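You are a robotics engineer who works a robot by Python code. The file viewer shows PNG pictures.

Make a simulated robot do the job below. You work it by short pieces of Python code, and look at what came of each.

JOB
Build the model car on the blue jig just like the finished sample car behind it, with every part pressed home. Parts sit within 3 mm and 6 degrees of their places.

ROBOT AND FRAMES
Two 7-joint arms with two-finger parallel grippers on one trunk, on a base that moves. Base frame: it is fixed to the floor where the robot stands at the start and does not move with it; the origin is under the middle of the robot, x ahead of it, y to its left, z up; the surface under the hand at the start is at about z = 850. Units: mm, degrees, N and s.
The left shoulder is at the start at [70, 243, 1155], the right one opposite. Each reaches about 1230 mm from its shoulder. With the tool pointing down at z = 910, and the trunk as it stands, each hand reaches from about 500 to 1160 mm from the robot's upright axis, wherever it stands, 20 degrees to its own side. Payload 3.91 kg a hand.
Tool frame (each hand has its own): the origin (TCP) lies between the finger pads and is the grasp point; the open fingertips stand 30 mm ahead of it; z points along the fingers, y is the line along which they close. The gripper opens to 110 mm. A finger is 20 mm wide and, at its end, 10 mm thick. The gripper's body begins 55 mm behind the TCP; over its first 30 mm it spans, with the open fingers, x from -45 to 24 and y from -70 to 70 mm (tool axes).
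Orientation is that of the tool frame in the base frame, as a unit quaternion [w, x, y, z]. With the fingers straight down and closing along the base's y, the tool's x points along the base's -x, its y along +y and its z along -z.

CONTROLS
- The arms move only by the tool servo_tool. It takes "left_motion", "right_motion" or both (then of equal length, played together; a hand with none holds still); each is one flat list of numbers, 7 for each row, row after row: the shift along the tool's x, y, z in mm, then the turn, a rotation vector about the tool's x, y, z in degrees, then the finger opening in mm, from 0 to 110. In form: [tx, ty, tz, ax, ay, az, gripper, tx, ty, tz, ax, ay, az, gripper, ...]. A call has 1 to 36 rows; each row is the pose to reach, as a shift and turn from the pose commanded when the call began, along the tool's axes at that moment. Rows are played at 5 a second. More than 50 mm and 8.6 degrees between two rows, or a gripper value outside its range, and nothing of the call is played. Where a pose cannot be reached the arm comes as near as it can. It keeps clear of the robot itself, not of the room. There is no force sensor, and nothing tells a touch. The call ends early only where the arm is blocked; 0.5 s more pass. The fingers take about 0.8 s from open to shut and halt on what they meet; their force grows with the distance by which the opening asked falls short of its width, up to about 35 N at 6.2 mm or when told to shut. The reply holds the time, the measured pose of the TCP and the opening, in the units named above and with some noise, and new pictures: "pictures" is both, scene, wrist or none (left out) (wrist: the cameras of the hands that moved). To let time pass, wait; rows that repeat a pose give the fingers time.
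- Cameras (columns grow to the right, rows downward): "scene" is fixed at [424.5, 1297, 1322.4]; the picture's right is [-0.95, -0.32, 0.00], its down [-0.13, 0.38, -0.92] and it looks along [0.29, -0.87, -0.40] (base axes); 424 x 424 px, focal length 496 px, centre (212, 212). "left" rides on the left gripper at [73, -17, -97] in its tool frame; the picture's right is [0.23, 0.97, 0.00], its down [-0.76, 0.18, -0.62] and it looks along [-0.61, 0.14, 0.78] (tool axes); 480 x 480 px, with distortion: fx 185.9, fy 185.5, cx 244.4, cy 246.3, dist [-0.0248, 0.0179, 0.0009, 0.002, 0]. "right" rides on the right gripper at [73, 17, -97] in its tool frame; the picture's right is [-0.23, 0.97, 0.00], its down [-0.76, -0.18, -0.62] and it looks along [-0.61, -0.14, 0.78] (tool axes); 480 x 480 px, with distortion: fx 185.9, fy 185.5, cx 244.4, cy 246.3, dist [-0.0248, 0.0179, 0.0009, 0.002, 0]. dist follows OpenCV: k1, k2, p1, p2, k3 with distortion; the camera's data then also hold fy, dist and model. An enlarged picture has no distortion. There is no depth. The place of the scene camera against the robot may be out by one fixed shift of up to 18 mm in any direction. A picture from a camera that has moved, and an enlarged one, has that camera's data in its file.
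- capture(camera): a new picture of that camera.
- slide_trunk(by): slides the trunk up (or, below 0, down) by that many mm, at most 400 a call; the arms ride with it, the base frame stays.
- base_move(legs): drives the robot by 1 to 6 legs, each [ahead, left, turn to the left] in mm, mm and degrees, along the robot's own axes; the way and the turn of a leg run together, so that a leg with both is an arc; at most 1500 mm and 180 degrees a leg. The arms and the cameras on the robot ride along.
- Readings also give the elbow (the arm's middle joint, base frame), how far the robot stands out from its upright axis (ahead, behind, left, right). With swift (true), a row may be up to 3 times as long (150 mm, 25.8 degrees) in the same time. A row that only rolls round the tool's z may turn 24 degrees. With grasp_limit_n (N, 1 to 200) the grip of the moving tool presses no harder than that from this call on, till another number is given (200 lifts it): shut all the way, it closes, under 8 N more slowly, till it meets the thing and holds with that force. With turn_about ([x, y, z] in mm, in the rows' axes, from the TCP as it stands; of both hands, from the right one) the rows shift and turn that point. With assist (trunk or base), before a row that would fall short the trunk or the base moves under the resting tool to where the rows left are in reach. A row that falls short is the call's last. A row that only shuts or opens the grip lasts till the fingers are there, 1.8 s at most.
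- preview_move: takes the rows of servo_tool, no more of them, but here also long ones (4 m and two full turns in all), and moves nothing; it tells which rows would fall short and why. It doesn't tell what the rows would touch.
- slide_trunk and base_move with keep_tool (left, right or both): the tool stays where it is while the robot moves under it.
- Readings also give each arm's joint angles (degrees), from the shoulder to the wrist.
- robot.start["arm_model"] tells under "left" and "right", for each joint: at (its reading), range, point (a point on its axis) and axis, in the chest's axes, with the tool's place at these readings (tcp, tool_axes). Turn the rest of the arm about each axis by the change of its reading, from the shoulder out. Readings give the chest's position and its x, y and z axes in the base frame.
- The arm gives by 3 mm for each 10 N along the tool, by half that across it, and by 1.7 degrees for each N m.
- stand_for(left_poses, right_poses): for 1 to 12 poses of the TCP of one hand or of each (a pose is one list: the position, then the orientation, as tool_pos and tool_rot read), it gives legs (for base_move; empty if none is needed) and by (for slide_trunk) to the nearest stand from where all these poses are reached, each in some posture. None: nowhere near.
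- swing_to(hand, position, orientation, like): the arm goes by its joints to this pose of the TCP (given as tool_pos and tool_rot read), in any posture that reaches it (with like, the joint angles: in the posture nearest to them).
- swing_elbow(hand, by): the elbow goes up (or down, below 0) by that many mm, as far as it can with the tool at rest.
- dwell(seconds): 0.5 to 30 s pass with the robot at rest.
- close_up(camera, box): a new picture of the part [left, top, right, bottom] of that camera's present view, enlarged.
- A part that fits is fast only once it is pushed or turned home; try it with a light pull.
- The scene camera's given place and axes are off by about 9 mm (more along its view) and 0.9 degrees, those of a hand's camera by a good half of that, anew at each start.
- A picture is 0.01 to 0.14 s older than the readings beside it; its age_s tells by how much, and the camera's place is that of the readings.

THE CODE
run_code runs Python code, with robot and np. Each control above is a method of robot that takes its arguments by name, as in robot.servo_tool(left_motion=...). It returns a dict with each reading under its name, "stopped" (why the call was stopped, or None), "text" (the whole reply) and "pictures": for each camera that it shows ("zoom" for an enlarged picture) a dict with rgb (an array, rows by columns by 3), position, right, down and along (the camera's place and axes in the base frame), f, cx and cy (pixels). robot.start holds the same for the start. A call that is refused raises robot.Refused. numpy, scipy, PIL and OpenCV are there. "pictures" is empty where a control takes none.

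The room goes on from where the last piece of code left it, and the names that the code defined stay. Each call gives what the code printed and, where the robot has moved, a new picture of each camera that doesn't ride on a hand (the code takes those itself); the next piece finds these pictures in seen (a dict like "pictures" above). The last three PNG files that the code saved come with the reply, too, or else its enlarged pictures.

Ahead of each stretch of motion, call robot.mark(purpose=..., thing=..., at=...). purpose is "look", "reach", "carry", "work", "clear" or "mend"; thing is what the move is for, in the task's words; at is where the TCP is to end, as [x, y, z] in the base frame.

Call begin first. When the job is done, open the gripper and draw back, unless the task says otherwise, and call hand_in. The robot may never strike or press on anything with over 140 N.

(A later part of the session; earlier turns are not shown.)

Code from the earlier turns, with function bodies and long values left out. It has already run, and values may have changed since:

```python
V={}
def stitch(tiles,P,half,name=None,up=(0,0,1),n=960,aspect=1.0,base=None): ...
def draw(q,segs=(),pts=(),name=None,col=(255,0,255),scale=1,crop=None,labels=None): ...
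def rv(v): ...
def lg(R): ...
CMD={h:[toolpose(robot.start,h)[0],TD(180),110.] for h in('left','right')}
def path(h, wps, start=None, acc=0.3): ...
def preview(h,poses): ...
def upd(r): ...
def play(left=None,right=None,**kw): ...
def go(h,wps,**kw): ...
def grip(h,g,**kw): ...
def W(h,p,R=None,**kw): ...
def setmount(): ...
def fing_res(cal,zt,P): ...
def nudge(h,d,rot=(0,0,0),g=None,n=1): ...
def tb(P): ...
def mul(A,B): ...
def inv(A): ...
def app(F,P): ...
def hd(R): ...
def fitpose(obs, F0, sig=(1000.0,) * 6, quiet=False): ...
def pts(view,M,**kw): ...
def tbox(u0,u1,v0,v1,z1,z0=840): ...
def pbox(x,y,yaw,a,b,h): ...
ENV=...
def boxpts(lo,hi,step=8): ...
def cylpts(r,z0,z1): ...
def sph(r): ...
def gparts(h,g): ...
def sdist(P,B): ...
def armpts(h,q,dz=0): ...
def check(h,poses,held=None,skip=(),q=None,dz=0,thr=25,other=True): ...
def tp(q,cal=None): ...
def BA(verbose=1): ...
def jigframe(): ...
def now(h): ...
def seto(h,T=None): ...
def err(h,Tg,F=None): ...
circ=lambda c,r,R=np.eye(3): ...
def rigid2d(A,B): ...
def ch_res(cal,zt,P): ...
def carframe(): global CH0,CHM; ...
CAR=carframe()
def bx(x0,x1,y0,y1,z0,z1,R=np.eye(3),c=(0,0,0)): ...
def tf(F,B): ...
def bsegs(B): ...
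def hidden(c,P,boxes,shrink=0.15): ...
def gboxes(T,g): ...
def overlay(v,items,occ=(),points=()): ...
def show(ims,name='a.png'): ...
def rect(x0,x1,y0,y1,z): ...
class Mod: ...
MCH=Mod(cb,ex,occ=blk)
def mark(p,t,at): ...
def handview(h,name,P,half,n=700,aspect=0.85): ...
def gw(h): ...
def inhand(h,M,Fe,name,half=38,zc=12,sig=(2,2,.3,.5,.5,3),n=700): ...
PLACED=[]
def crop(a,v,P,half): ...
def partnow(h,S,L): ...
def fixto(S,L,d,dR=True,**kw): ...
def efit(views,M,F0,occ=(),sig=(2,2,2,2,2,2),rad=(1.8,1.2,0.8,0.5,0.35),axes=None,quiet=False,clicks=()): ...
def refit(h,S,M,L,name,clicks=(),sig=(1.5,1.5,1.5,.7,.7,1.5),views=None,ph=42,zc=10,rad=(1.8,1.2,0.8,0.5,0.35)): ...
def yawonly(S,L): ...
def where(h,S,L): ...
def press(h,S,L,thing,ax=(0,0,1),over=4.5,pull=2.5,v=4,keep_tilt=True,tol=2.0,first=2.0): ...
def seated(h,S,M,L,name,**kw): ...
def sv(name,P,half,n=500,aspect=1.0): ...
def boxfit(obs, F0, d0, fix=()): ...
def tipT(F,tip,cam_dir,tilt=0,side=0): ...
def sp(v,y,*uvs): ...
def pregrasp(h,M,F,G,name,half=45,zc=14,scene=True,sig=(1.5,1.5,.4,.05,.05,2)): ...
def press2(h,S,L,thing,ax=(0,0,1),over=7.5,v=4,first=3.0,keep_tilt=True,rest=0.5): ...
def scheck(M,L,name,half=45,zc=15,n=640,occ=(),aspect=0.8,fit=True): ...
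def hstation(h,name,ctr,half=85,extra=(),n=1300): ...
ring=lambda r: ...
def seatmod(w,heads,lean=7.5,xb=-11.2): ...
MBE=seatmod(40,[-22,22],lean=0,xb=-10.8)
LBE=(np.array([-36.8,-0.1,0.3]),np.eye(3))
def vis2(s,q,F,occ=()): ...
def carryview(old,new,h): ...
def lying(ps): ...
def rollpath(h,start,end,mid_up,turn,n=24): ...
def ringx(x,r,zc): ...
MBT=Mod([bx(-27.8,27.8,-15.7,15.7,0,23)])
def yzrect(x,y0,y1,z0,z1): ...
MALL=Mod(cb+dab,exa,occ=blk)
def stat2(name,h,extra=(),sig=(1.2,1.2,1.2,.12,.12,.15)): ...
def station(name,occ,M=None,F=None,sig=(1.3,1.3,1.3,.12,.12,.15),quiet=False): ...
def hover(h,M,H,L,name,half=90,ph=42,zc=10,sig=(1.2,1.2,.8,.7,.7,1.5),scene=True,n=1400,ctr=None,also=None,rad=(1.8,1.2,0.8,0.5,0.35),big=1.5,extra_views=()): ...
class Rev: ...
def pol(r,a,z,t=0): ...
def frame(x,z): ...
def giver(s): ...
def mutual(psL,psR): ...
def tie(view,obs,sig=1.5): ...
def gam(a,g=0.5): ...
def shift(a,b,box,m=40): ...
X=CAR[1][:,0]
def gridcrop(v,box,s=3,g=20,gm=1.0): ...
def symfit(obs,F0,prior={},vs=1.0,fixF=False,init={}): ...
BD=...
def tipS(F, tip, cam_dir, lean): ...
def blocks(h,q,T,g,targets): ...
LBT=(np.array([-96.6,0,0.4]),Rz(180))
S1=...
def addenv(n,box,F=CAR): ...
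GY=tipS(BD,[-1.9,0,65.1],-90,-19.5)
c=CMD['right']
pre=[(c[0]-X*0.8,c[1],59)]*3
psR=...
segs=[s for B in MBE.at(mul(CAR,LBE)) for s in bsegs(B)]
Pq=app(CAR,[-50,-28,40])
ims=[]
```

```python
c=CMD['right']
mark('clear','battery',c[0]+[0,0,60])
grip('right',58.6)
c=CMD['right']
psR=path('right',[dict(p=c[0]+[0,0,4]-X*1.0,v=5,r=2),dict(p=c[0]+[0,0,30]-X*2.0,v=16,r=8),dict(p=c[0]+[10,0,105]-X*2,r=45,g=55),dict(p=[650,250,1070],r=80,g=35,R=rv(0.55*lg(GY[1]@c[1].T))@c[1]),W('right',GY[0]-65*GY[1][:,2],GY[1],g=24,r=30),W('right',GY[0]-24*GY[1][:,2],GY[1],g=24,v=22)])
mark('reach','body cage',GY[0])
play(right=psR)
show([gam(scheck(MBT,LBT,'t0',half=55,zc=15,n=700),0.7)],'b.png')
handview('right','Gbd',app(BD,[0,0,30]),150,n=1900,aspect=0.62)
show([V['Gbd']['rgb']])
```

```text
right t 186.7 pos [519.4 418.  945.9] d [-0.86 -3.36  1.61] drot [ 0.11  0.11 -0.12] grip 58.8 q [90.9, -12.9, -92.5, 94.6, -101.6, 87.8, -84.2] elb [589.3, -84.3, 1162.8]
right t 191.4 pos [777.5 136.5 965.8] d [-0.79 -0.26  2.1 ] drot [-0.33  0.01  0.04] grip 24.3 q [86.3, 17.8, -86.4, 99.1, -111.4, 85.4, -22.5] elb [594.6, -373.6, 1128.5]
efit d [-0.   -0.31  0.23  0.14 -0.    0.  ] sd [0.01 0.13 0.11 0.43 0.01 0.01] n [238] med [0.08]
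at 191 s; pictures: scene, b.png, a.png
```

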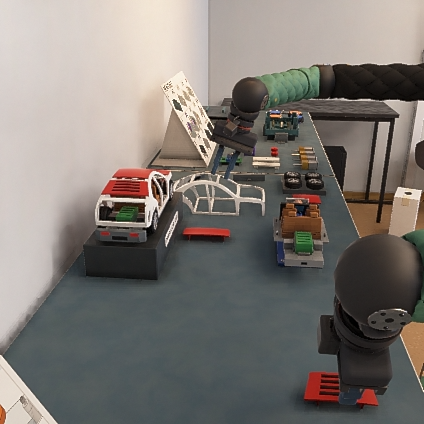

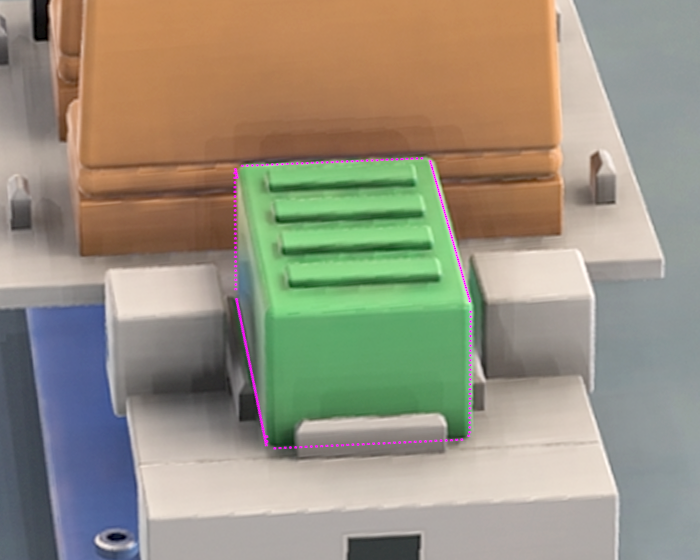

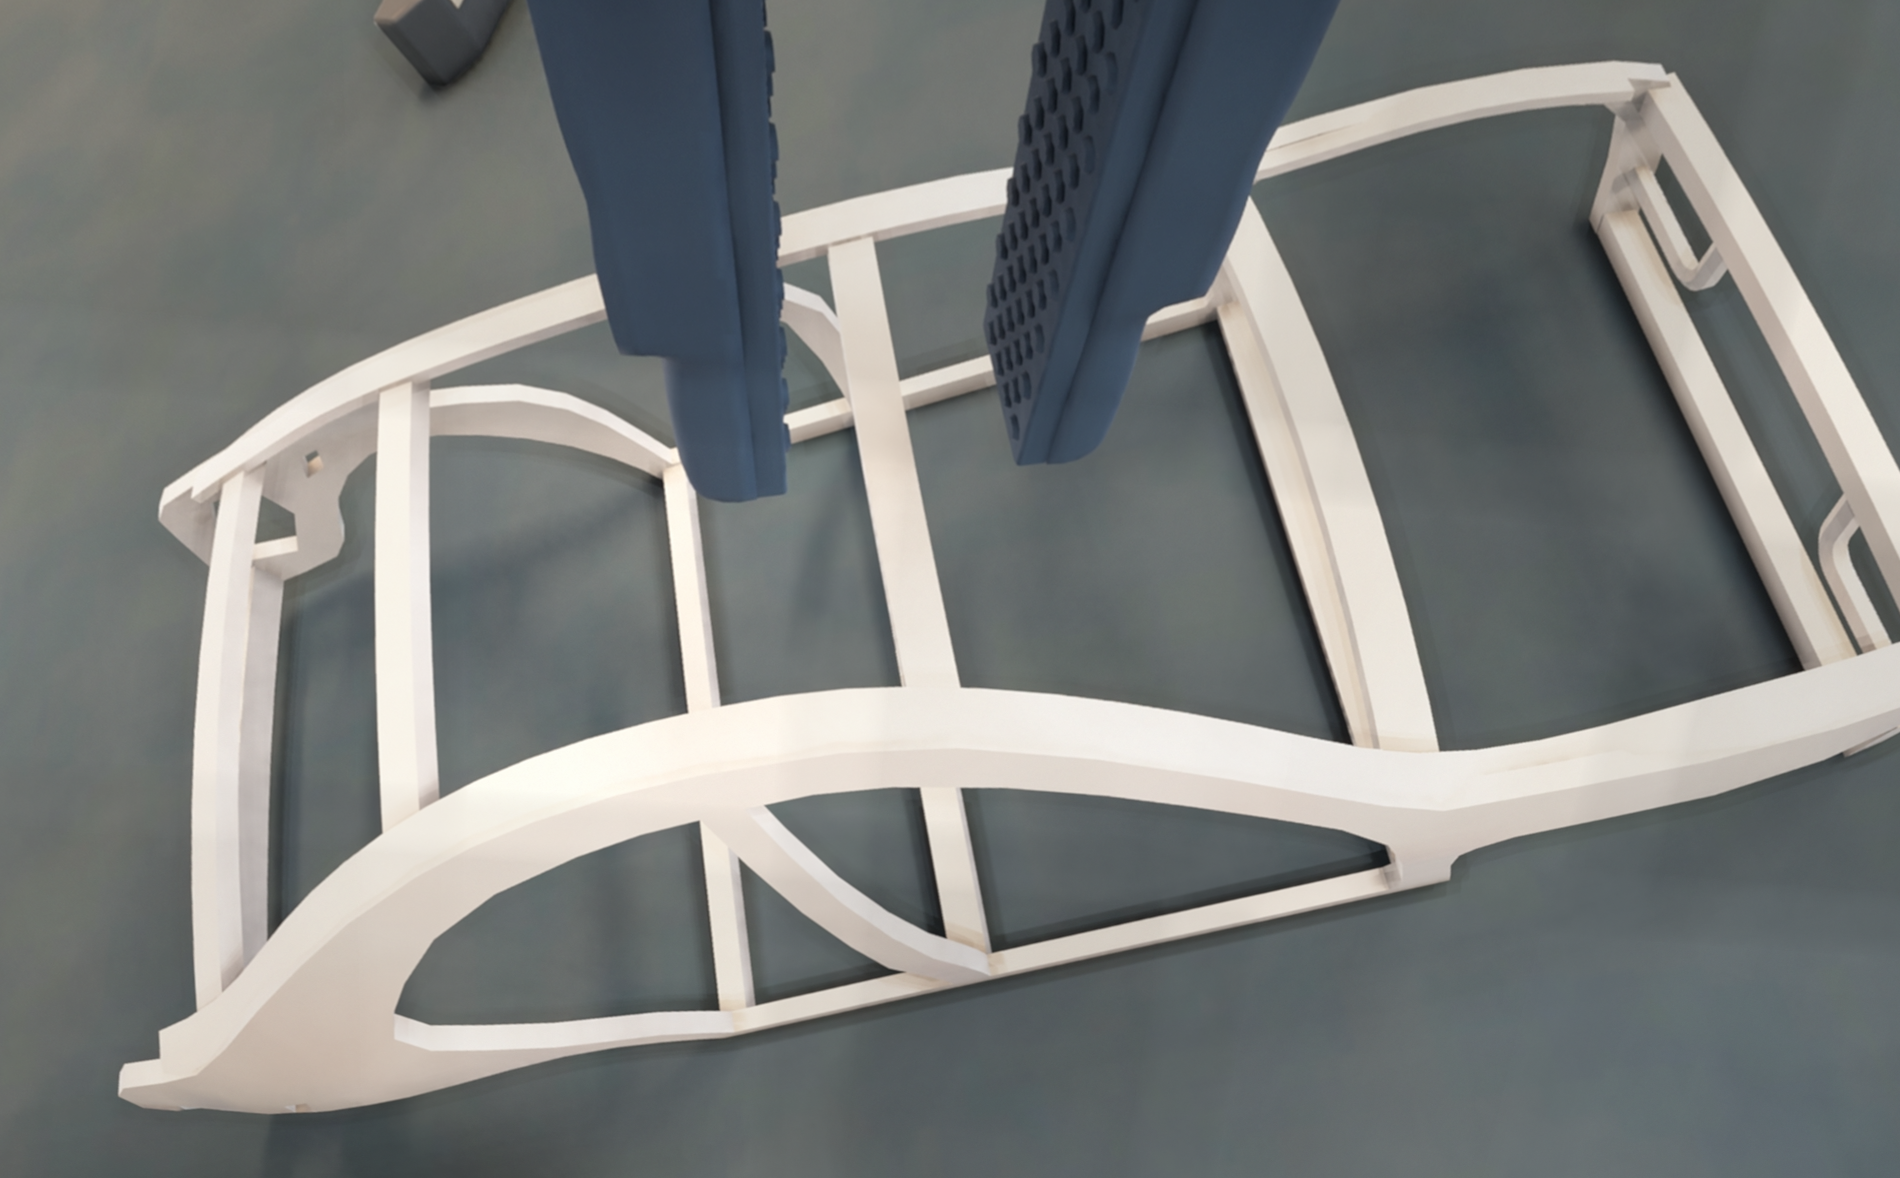

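```python
from scipy.interpolate import PchipInterpolator
RI=np.array([(-116,41.5,53.5),(-107.5,39.2,58.5),(-88,34,70),(-67.4,30.4,78),(-61.5,29.8,79.6),(-30,28.8,83),(0,30.6,79.8),(5.9,31.5,78),(30,37,66),(51.5,44,51),(58,44.9,48.5),(90,46,47),(115,43.7,42.4)])
rI=PchipInterpolator(RI[:,0],RI[:,1:])
def chain(P,w,hh):
    o=[]
    for a,b in zip(P[:-1],P[1:]):
        x=(b-a);L=np.linalg.norm(x);x=x/L;y=np.cross([0,0,1.],x)
        if np.linalg.norm(y)<0.2:y=np.array([0,1.,0])
        y=y-x*(x@y);y/=np.linalg.norm(y);o.append(((a+b)/2,np.array([x,y,np.cross(x,y)]).T,np.array([L/2+0.4,w/2,hh/2])))
    return o
xs=np.linspace(-116,115,20);occB=[]
for s in(1,-1):
    Pc=np.c_[xs,rI(xs)]
    occB+=chain((Pc+[0,4.5,-2.5])*[1,s,1],10,5.5)+chain((Pc+[0,9,-7])*[1,s,1],5,7)
    occB+=chain(np.array([[-14.4,53.5,6],[-14.4,53.5,38],[-20,38,76]])*[1,s,1],7,7)+chain(np.array([[56,53.5,6],[56,53,42]])*[1,s,1],5,11)
    occB+=chain(np.array([[-58,53.5,6],[-70,53.5,30],[-90,51,48]])*[1,s,1],6,10)+[bx(-135,-90,min(s*45,s*55),max(s*45,s*55),25,52)]
def beam(x0,z0,x1,z1,Y,cr,n=9):
    ys=np.linspace(-Y,Y,n);k=cr*(1-(ys/Y)**2);return np.c_[np.full(n,x0),ys,z0+k],np.c_[np.full(n,x1),ys,z1+k]
bf=beam(0,79.2,5.85,77.3,30,0.6);br=beam(-67.4,77.4,-61.5,79.05,30,1.0);bc=beam(51.5,49.7,57.9,47.6,44,3.5);bk=beam(-113.3,54.5,-107.5,57.2,40,3)
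for b in(bf,br,bc,bk):occB+=chain((b[0]+b[1])/2-[0,0,1.9],6.4,3.4)
bxs=[bx(-57.3,-52.5,-51.8,51.8,.6,4.9),bx(-17.4,-11.4,-51.8,51.8,.6,4.9),bx(53.3,59.4,-51.8,51.8,.6,4.9),bx(-58,60.85,51.8,55.2,.6,5.9),bx(-58,60.85,-55.2,-51.8,.6,5.9),bx(119.5,125.2,-46,46,.6,5.9)]
MBD=Mod(bxs,occ=occB)
T=now('right');occ=gboxes(T,gw('right'))
BD2=efit(['Gbd'],MBD,BD,occ,sig=(1.5,1.5,1.5,.2,.2,1),axes=BD[1],rad=(3,2,1.2,.8,.5))
a=overlay('Gbd',[(MBD,BD2)],occ)
a=draw(dict(V['Gbd'],rgb=a),[app(BD2,l) for b in(bf,br,bc,bk) for l in b]+[app(BD2,np.c_[xs,rI(xs)]*[1,s,1]) for s in(1,-1)],col=(0,200,0))
show([a])
```

```text
efit d [ 1.73 -1.18  1.89  0.07 -0.02 -0.  ] sd [0.08 0.07 0.18 0.15 0.14 0.09] n [903] med [0.08]
at 191 s; pictures: a.png
```

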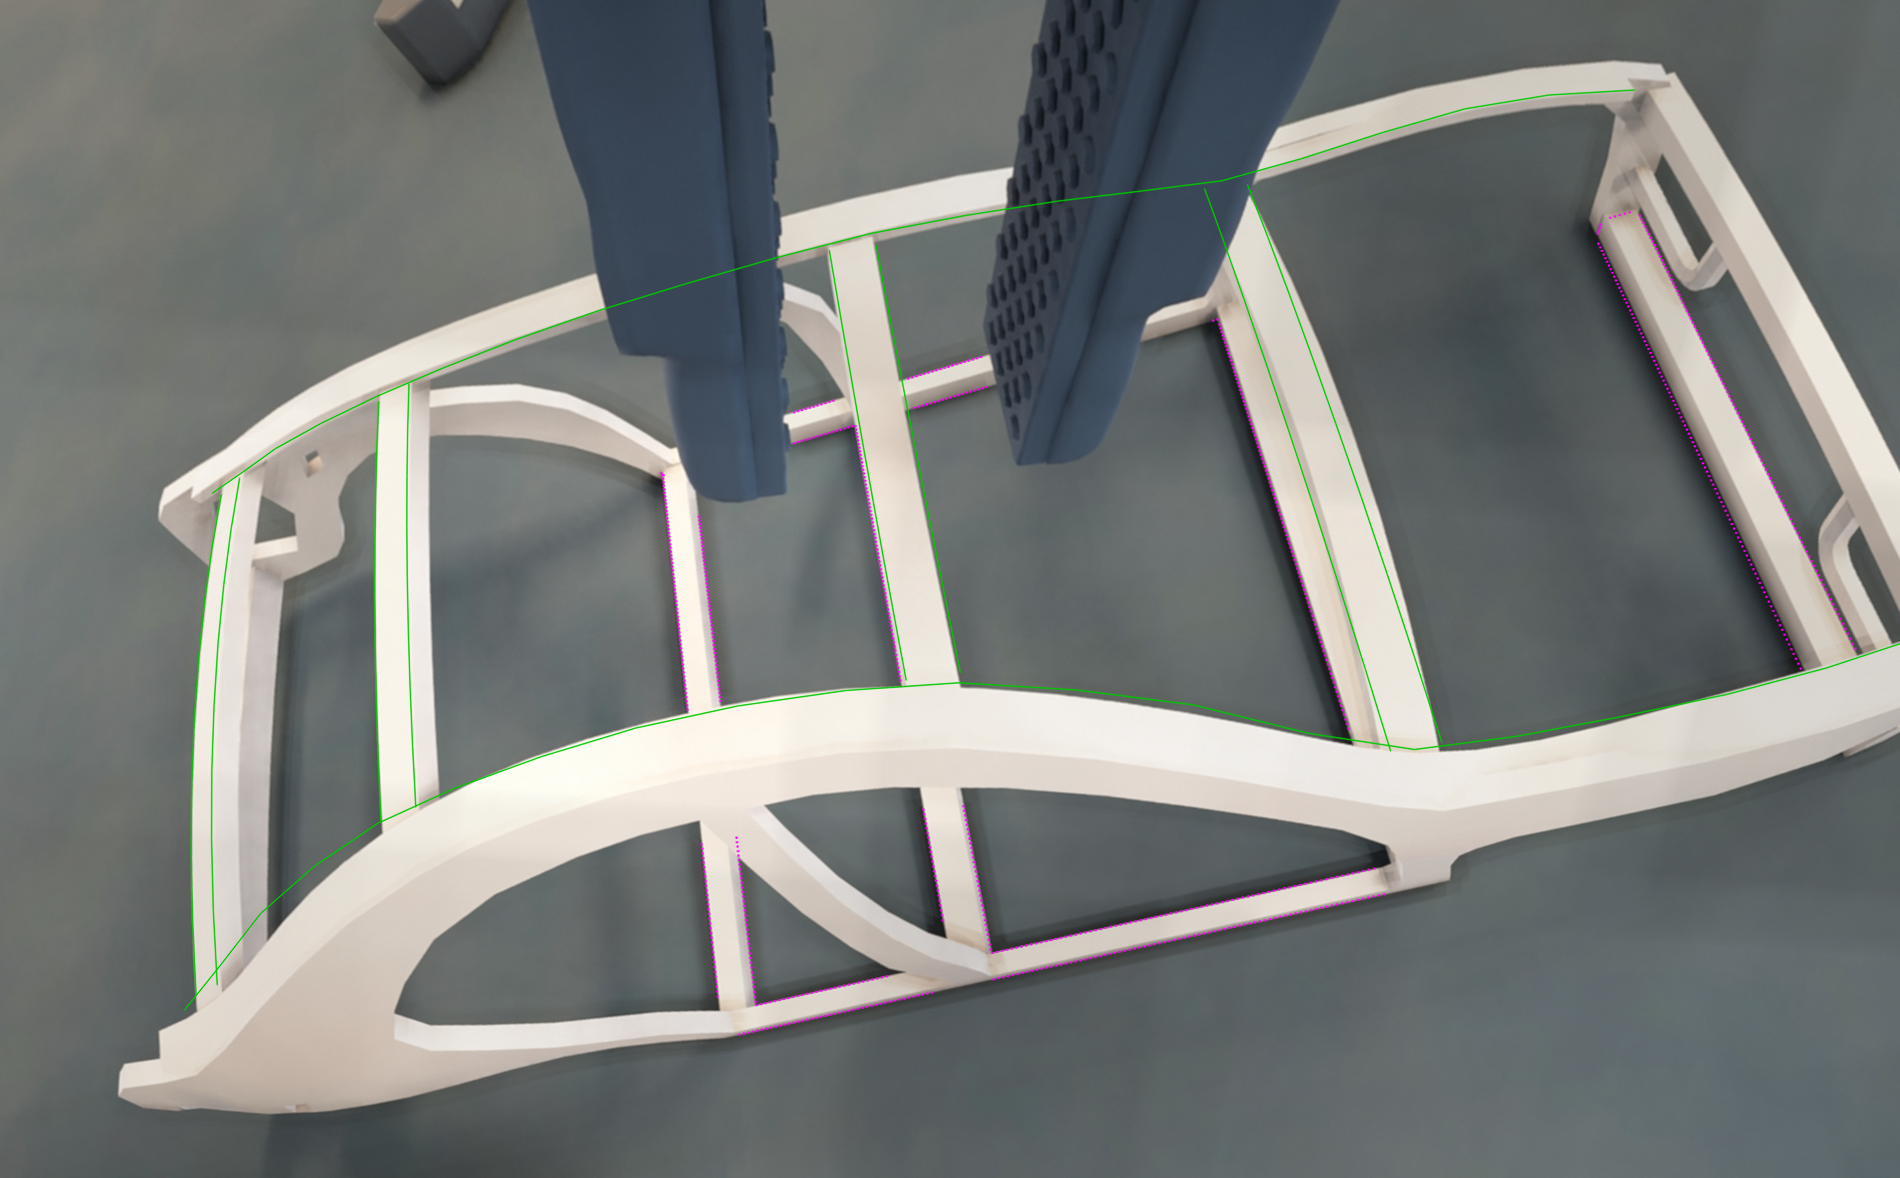

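```python
bc=beam(51.5,49.7,57.9,47.9,44,4.3)
MBD=Mod(bxs,extra=[bf[1][1:-1],br[0][1:-1],bk[0][1:-1],bc[1][1:-1]],occ=occB)
BD2=efit(['Gbd'],MBD,BD2,occ,sig=(1.5,1.5,1.5,.2,.2,1),axes=BD[1],rad=(1.2,.8,.5))
G2=mul(BD2,mul(inv(BD),GY));print((T[0]-G2[0])@G2[1],lg(T[1]@G2[1].T)@G2[1])
c=CMD['right']
mark('reach','body cage',G2[0])
go('right',[dict(p=c[0]+G2[0]-T[0],R=G2[1]@T[1].T@c[1],g=17,v=14)])
grip('right',0)
T=now('right');occ=gboxes(T,gw('right'))
handview('right','Ibd',app(BD,[0,0,30]),150,n=1900,aspect=0.62)
BD3=efit(['Ibd'],MBD,BD2,occ,sig=(1.5,1.5,1.5,1,1,1),axes=BD[1],rad=(3,2,1.2,.8,.5))
HY=mul(inv(T),BD3);print(mul(inv(BD3),T)[0],mul(inv(BD),GY)[0],lg(T[1]@(BD3[1]@BD[1].T@GY[1]).T)@BD[1])
show([overlay('Ibd',[(MBD,BD3)],occ)])
```

```text
efit d [ 0.01 -0.    0.02  0.03  0.02  0.  ] sd [0.08 0.08 0.18 0.15 0.14 0.09] n [912] med [0.07]
[  0.16   0.6  -22.83] [ 0.23 -0.12 -0.17]
right t 192.5 pos [781.4 136.8 942.5] d [-3.78 -1.45  0.52] drot [-0.2   0.09  0.12] grip 16.6 q [85.1, 17.6, -87.2, 98.3, -112.9, 83.9, -22.7] elb [595.7, -370.8, 1113.8]
right t 193.2 pos [783.4 136.5 945.7] d [-1.78 -1.75  3.72] drot [-0.25  0.25  0.29] grip 5.5 q [85.0, 17.6, -87.2, 98.2, -112.8, 83.9, -22.8] elb [595.7, -370.8, 1113.8]
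efit d [-0.39 -0.   -0.86 -0.11  0.29  0.09] sd [0.08 0.08 0.18 0.23 0.14 0.08] n [1016] med [0.07]
[ 7.64  0.07 92.81] [ 8.11 -0.   93.38] [-0.01 -0.24 -0.06]
at 193 s; pictures: scene, a.png
```

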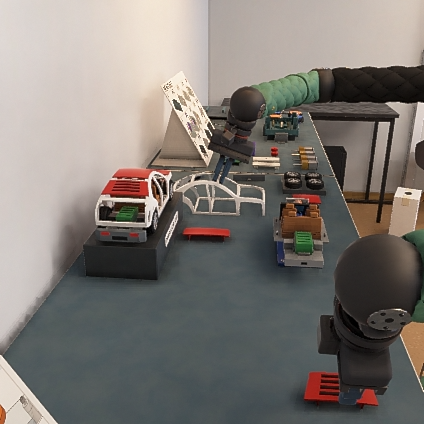

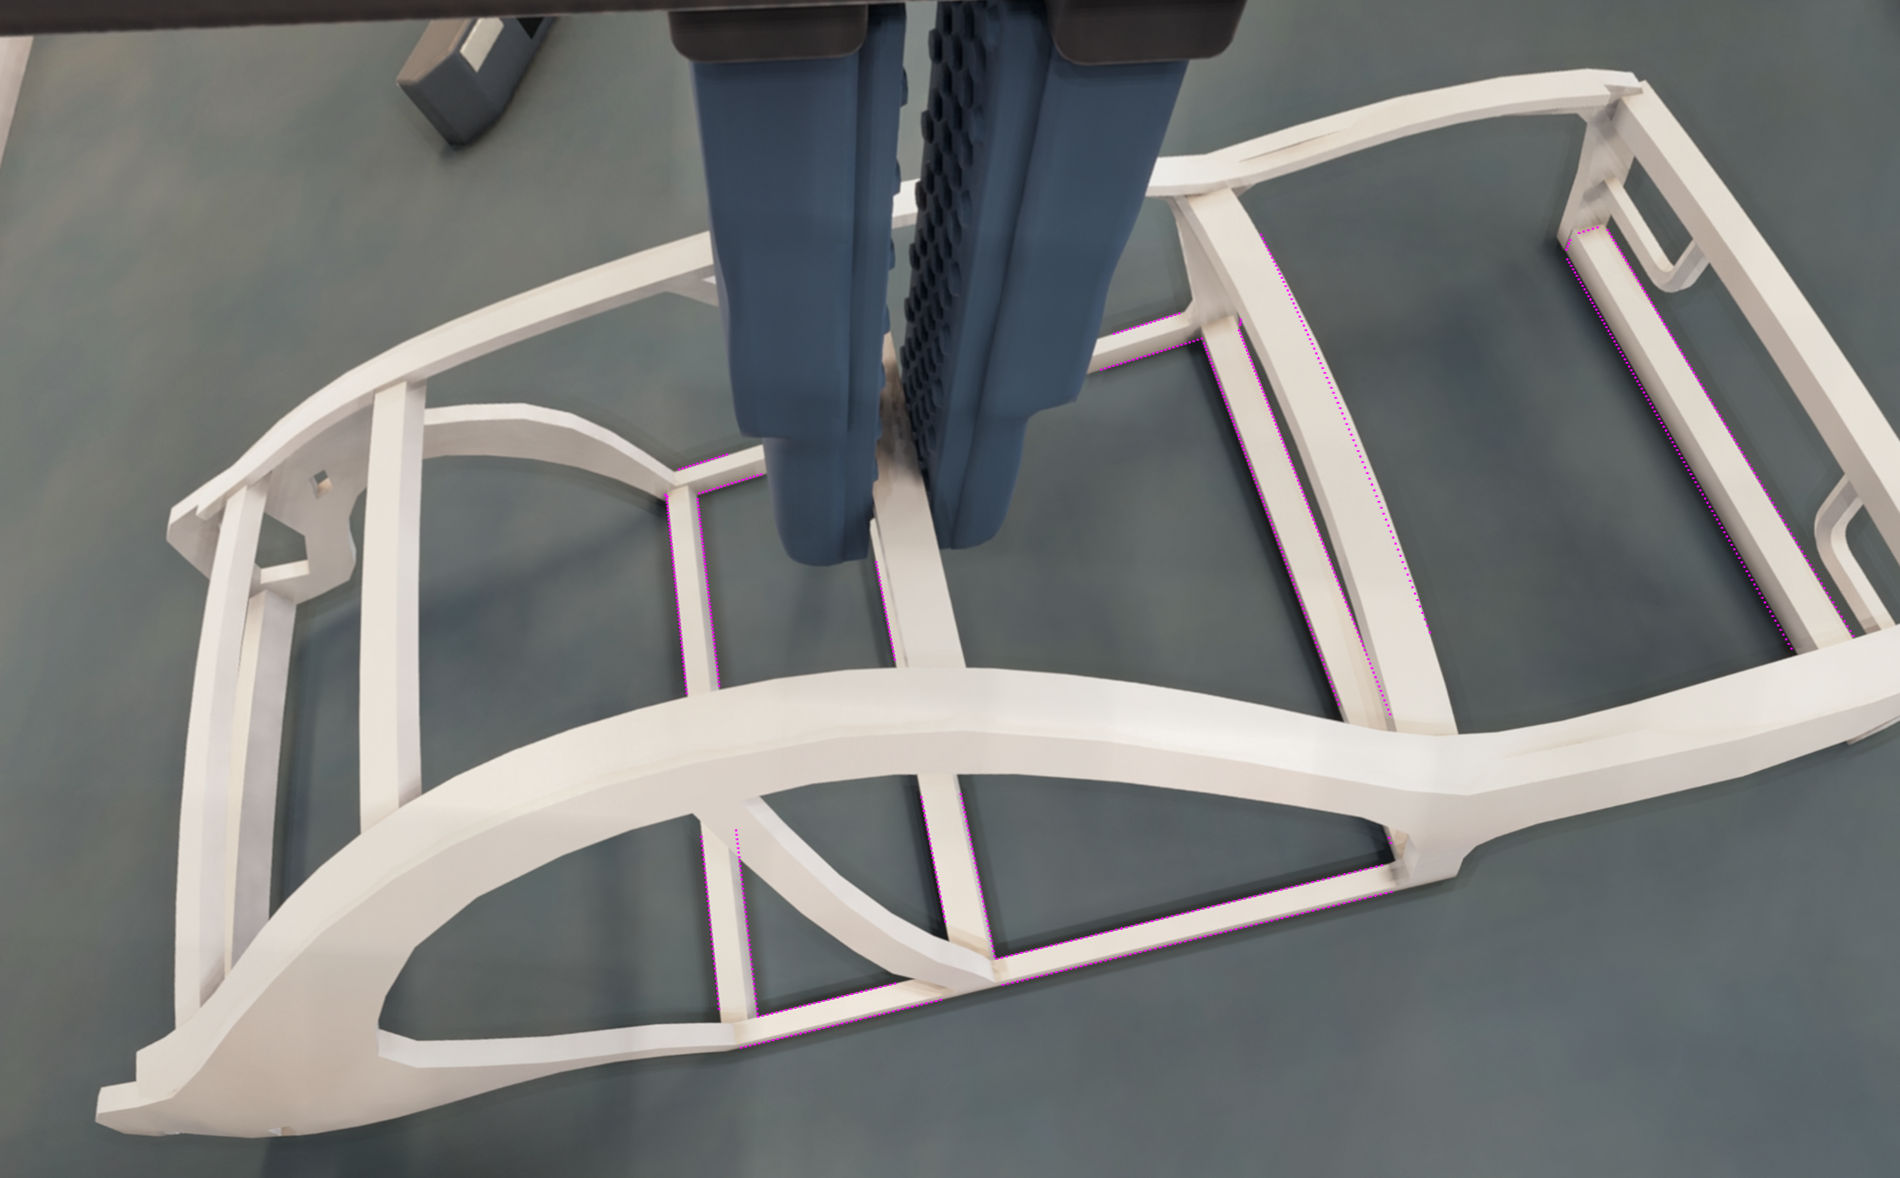

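```python
ENV.pop('body');ENV.pop('bodyT')
c=CMD['right']
mark('carry','body cage',mul(CAR,inv(HY))[0])
go('right',[dict(p=c[0]+[0,0,30],v=12)])
T=now('right');occ=gboxes(T,gw('right'))
Fe=mul(T,HY);handview('right','Ibd2',app(Fe,[0,0,30]),150,n=1900,aspect=0.62)
sv('Ibd2s',app(Fe,[0,0,30]),150,n=1500,aspect=0.5)
F3=efit(['Ibd2'],MBD,Fe,occ,sig=(3,3,3,3,3,3),axes=BD[1],rad=(5,3,2,1.2,.8,.5))
HY2=mul(inv(T),F3);print(mul(inv(F3),T)[0],'tilt',lg(F3[1]@BD[1].T)@BD[1])
show([overlay('Ibd2',[(MBD,F3)],occ)]);show([overlay('Ibd2s',[(MBD,F3)],occ)],'b.png')
```

```text
right t 194.2 pos [783.5 136.5 974.3] d [-1.68 -1.75  2.32] drot [-0.21  0.08  0.21] grip 5.5 q [86.7, 17.6, -86.0, 98.4, -111.0, 85.4, -23.2] elb [597.5, -370.6, 1128.5]
efit d [-2.04 -0.02 -0.02 -0.02  1.46 -0.  ] sd [0.08 0.08 0.19 0.24 0.14 0.09] n [1023] med [0.07]
[ 7.32  0.07 93.06] tilt [0.02 1.8  0.21]
at 194 s; pictures: scene, a.png, b.png
```

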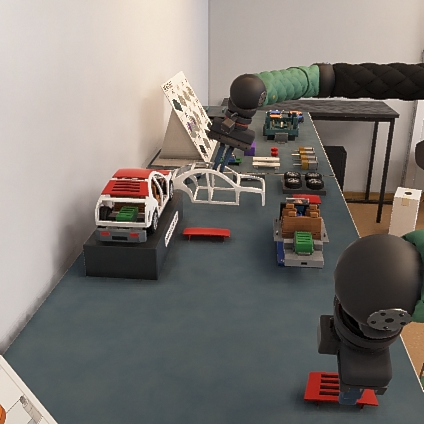

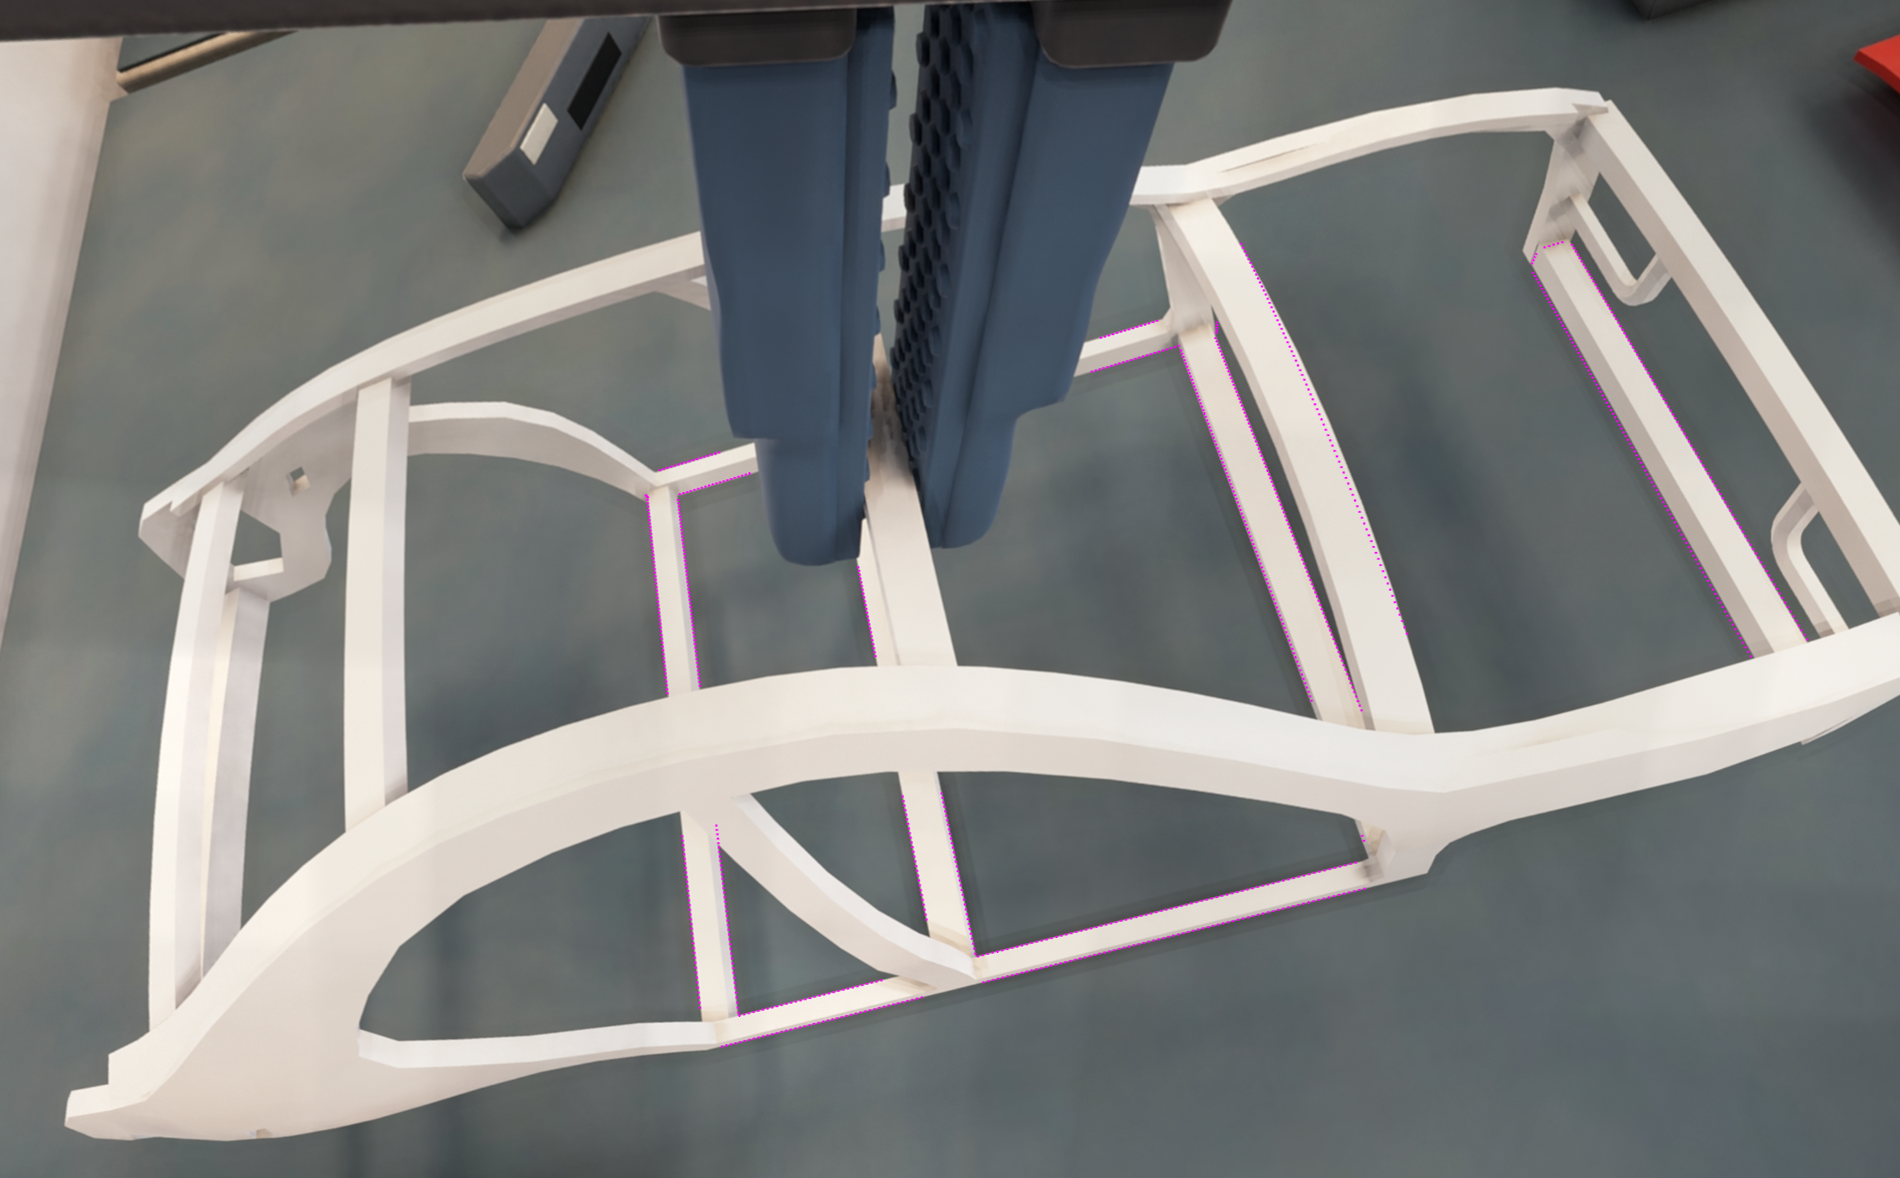

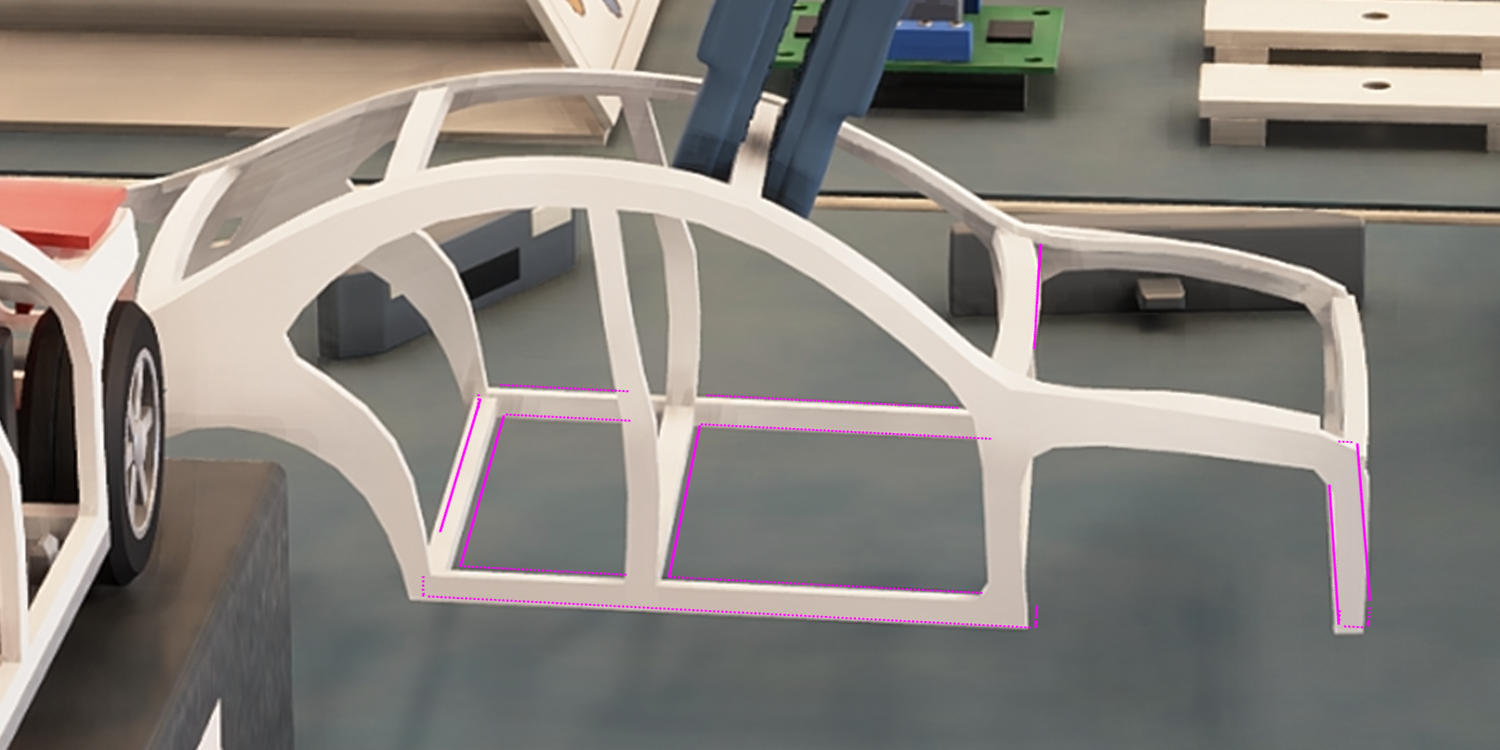

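```python
LBD=(np.zeros(3),np.eye(3))
heldY=np.vstack([boxpts([-145,-55,0.6],[126,55,6],8),boxpts([-145,-55,6],[126,55,50],10)])@HY2[1].T+HY2[0]
Tt=mul(mul(CAR,(np.array([-1.1,0,68.]),np.eye(3))),inv(HY2));c=CMD['right']
dR=lg(Tt[1]@c[1].T);print(Tt[0],dR)
psR=path('right',[dict(p=c[0]+[-25,0,70],v=28,r=35),dict(p=[665,185,1085],R=rv(0.4*dR)@c[1],v=34,r=70),W('right',Tt[0]+[0,0,22],Tt[1],v=34,r=14),W('right',Tt[0],Tt[1],v=12)])
check('right',psR,held=heldY,thr=45);print(preview('right',psR))
```

```text
[ 545.87  320.78 1062.34] [-1.92  0.97 88.83]
right 22 rows; ik err 0.1 q end [ 88.   2. -79. 102. -89.  83. -92.] {'held-table': (35.6, 0), 'held-ped': (23.4, 1), 'held-sample': (-1.2, 4), 'held-radP': (39.6, 21), 'held-dashP': (27.6, 21), 'held-knob': (37.1, 21), 'held-s2B': (10.6, 21), 'held-s1B': (10.6, 21), 'held-beB': (10.6, 21), 'held-enP': (36.6, 21), 'held-batP': (43.1, 21), 'held-swP': (25.6, 21)}
every row is in reach
at 194 s; pictures: scene
```

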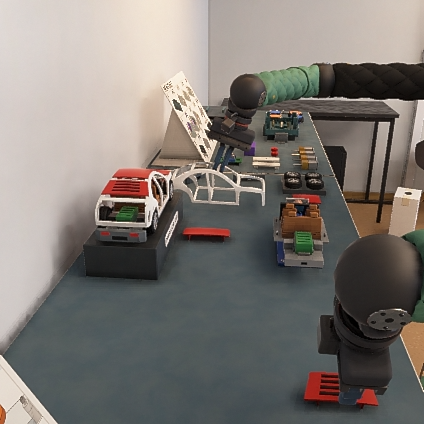

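```python
psR=path('right',[dict(p=c[0]+[-60,-14,62],v=30,r=45),dict(p=[635,150,1082],R=rv(0.22*dR)@c[1],v=34,r=70),W('right',Tt[0]+[0,0,22],Tt[1],v=34,r=14),W('right',Tt[0],Tt[1],v=12)])
check('right',psR,held=heldY,thr=60);print(preview('right',psR))
print([round(float(sdist(heldY@R.T+p,ENV['sample']).min())) for p,R,g in psR])
print([round(float(sdist(heldY@R.T+p,ENV['s2B']).min())) for p,R,g in psR])
```

```text
right 22 rows; ik err 0.1 q end [ 88.   2. -79. 102. -89.  83. -92.] {'held-table': (33.6, 0), 'held-ped': (25.7, 0), 'held-sample': (31.2, 3), 'held-roof': (58.5, 1), 'held-chassis': (54.6, 21), 'held-chplate': (58.6, 21), 'held-shift': (48.6, 21), 'held-radP': (39.6, 21), 'held-dashP': (27.6, 21), 'held-knob': (37.1, 21), 'held-s2P': (52.6, 21), 'held-s2B': (10.6, 21), 'held-s1P': (52.6, 21), 'held-s1B': (10.6, 21), 'held-beP': (52.6, 21), 'held-beB': (10.6, 21), 'held-enP': (36.6, 21), 'held-batP': (43.1, 21), 'held-swP': (25.6, 21)}
every row is in reach
[37, 37, 36, 29, 41, 66, 80, 83, 88, 96, 106, 117, 130, 144, 159, 175, 193, 211, 227, 235, 236, 236]
[183, 181, 180, 178, 171, 156, 136, 115, 93, 71, 51, 36, 32, 31, 31, 31, 31, 31, 31, 28, 18, 9]
at 194 s; pictures: scene
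```

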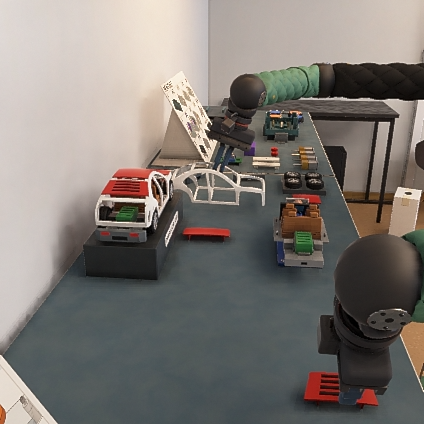

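```python
mark('carry','body cage',Tt[0]-[0,0,68])
play(right=psR)
def hoverY(H,name,sig=(2,2,2,1.5,1.5,1.5),rad=(4,3,2,1.2,.8,.5),scene=True):
    h='right';T=now(h);Fp=mul(T,H)
    handview(h,name,app(CAR,[0,0,25]),160,n=2000,aspect=0.7)
    pl=[B for m,l in PLACED for B in m.at(mul(CAR,l))]
    stat2(name,h,[(c,R,hh+1.5) for c,R,hh in MBD.at(Fp)])
    T=tp(V[name]);Fp=mul(T,H);occ=gboxes(T,gw(h));vs=[name]
    sv(name+'s',app(Fp,[-30,0,20]),100,n=1000,aspect=1.0)
    if scene:vs.append(name+'s')
    Fp=efit(vs,MBD,Fp,occ+pl+MCH.at(CAR),sig=sig,axes=CAR[1],rad=rad)
    Lp=mul(inv(CAR),Fp);e=Lp[0];r=lg(Lp[1]);print('PART err',e,'rot',r,'| off',T[0]-CMD[h][0],'tool in part',mul(inv(Fp),T)[0])
    show([overlay(name,[(MBD,Fp),(MALL,CAR)],occ+pl)]);show([overlay(name+'s',[(MBD,Fp),(MALL,CAR)],occ+pl)],'b.png')
    return dict(e=e,r=r,H=mul(inv(T),Fp),T=T,Fp=Fp,Lp=Lp,c=(CMD[h][0].copy(),CMD[h][1].copy()))
S=hoverY(HY2,'Hbd')
```

```text
right t 199.1 pos [ 546.   321.9 1061.5] d [-1.37 -0.88  0.66] drot [-0.22  0.18  0.26] grip 5.4 q [88.1, 2.4, -78.3, 103.9, -88.9, 83.9, -91.3] elb [610.3, -228.8, 1146.0]
efit d [ 0.63 -0.04  0.57  0.01 -0.07  0.  ] sd [0.11 0.07 0.16 0.11 0.09 0.07] n [729] med [0.16]
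efit d [ 1.2  -0.32  0.05 -1.63 -0.64 -0.54] sd [0.09 0.06 0.07 0.12 0.06 0.08] n [556, 578] med [0.14, 0.26]
PART err [-0.86 -0.48 66.21] rot [-1.93 -0.81 -0.4 ] | off [-1.44 -0.71 -0.32] tool in part [ 7.15 -2.2  92.91]
at 199 s; pictures: scene, a.png, b.png
```

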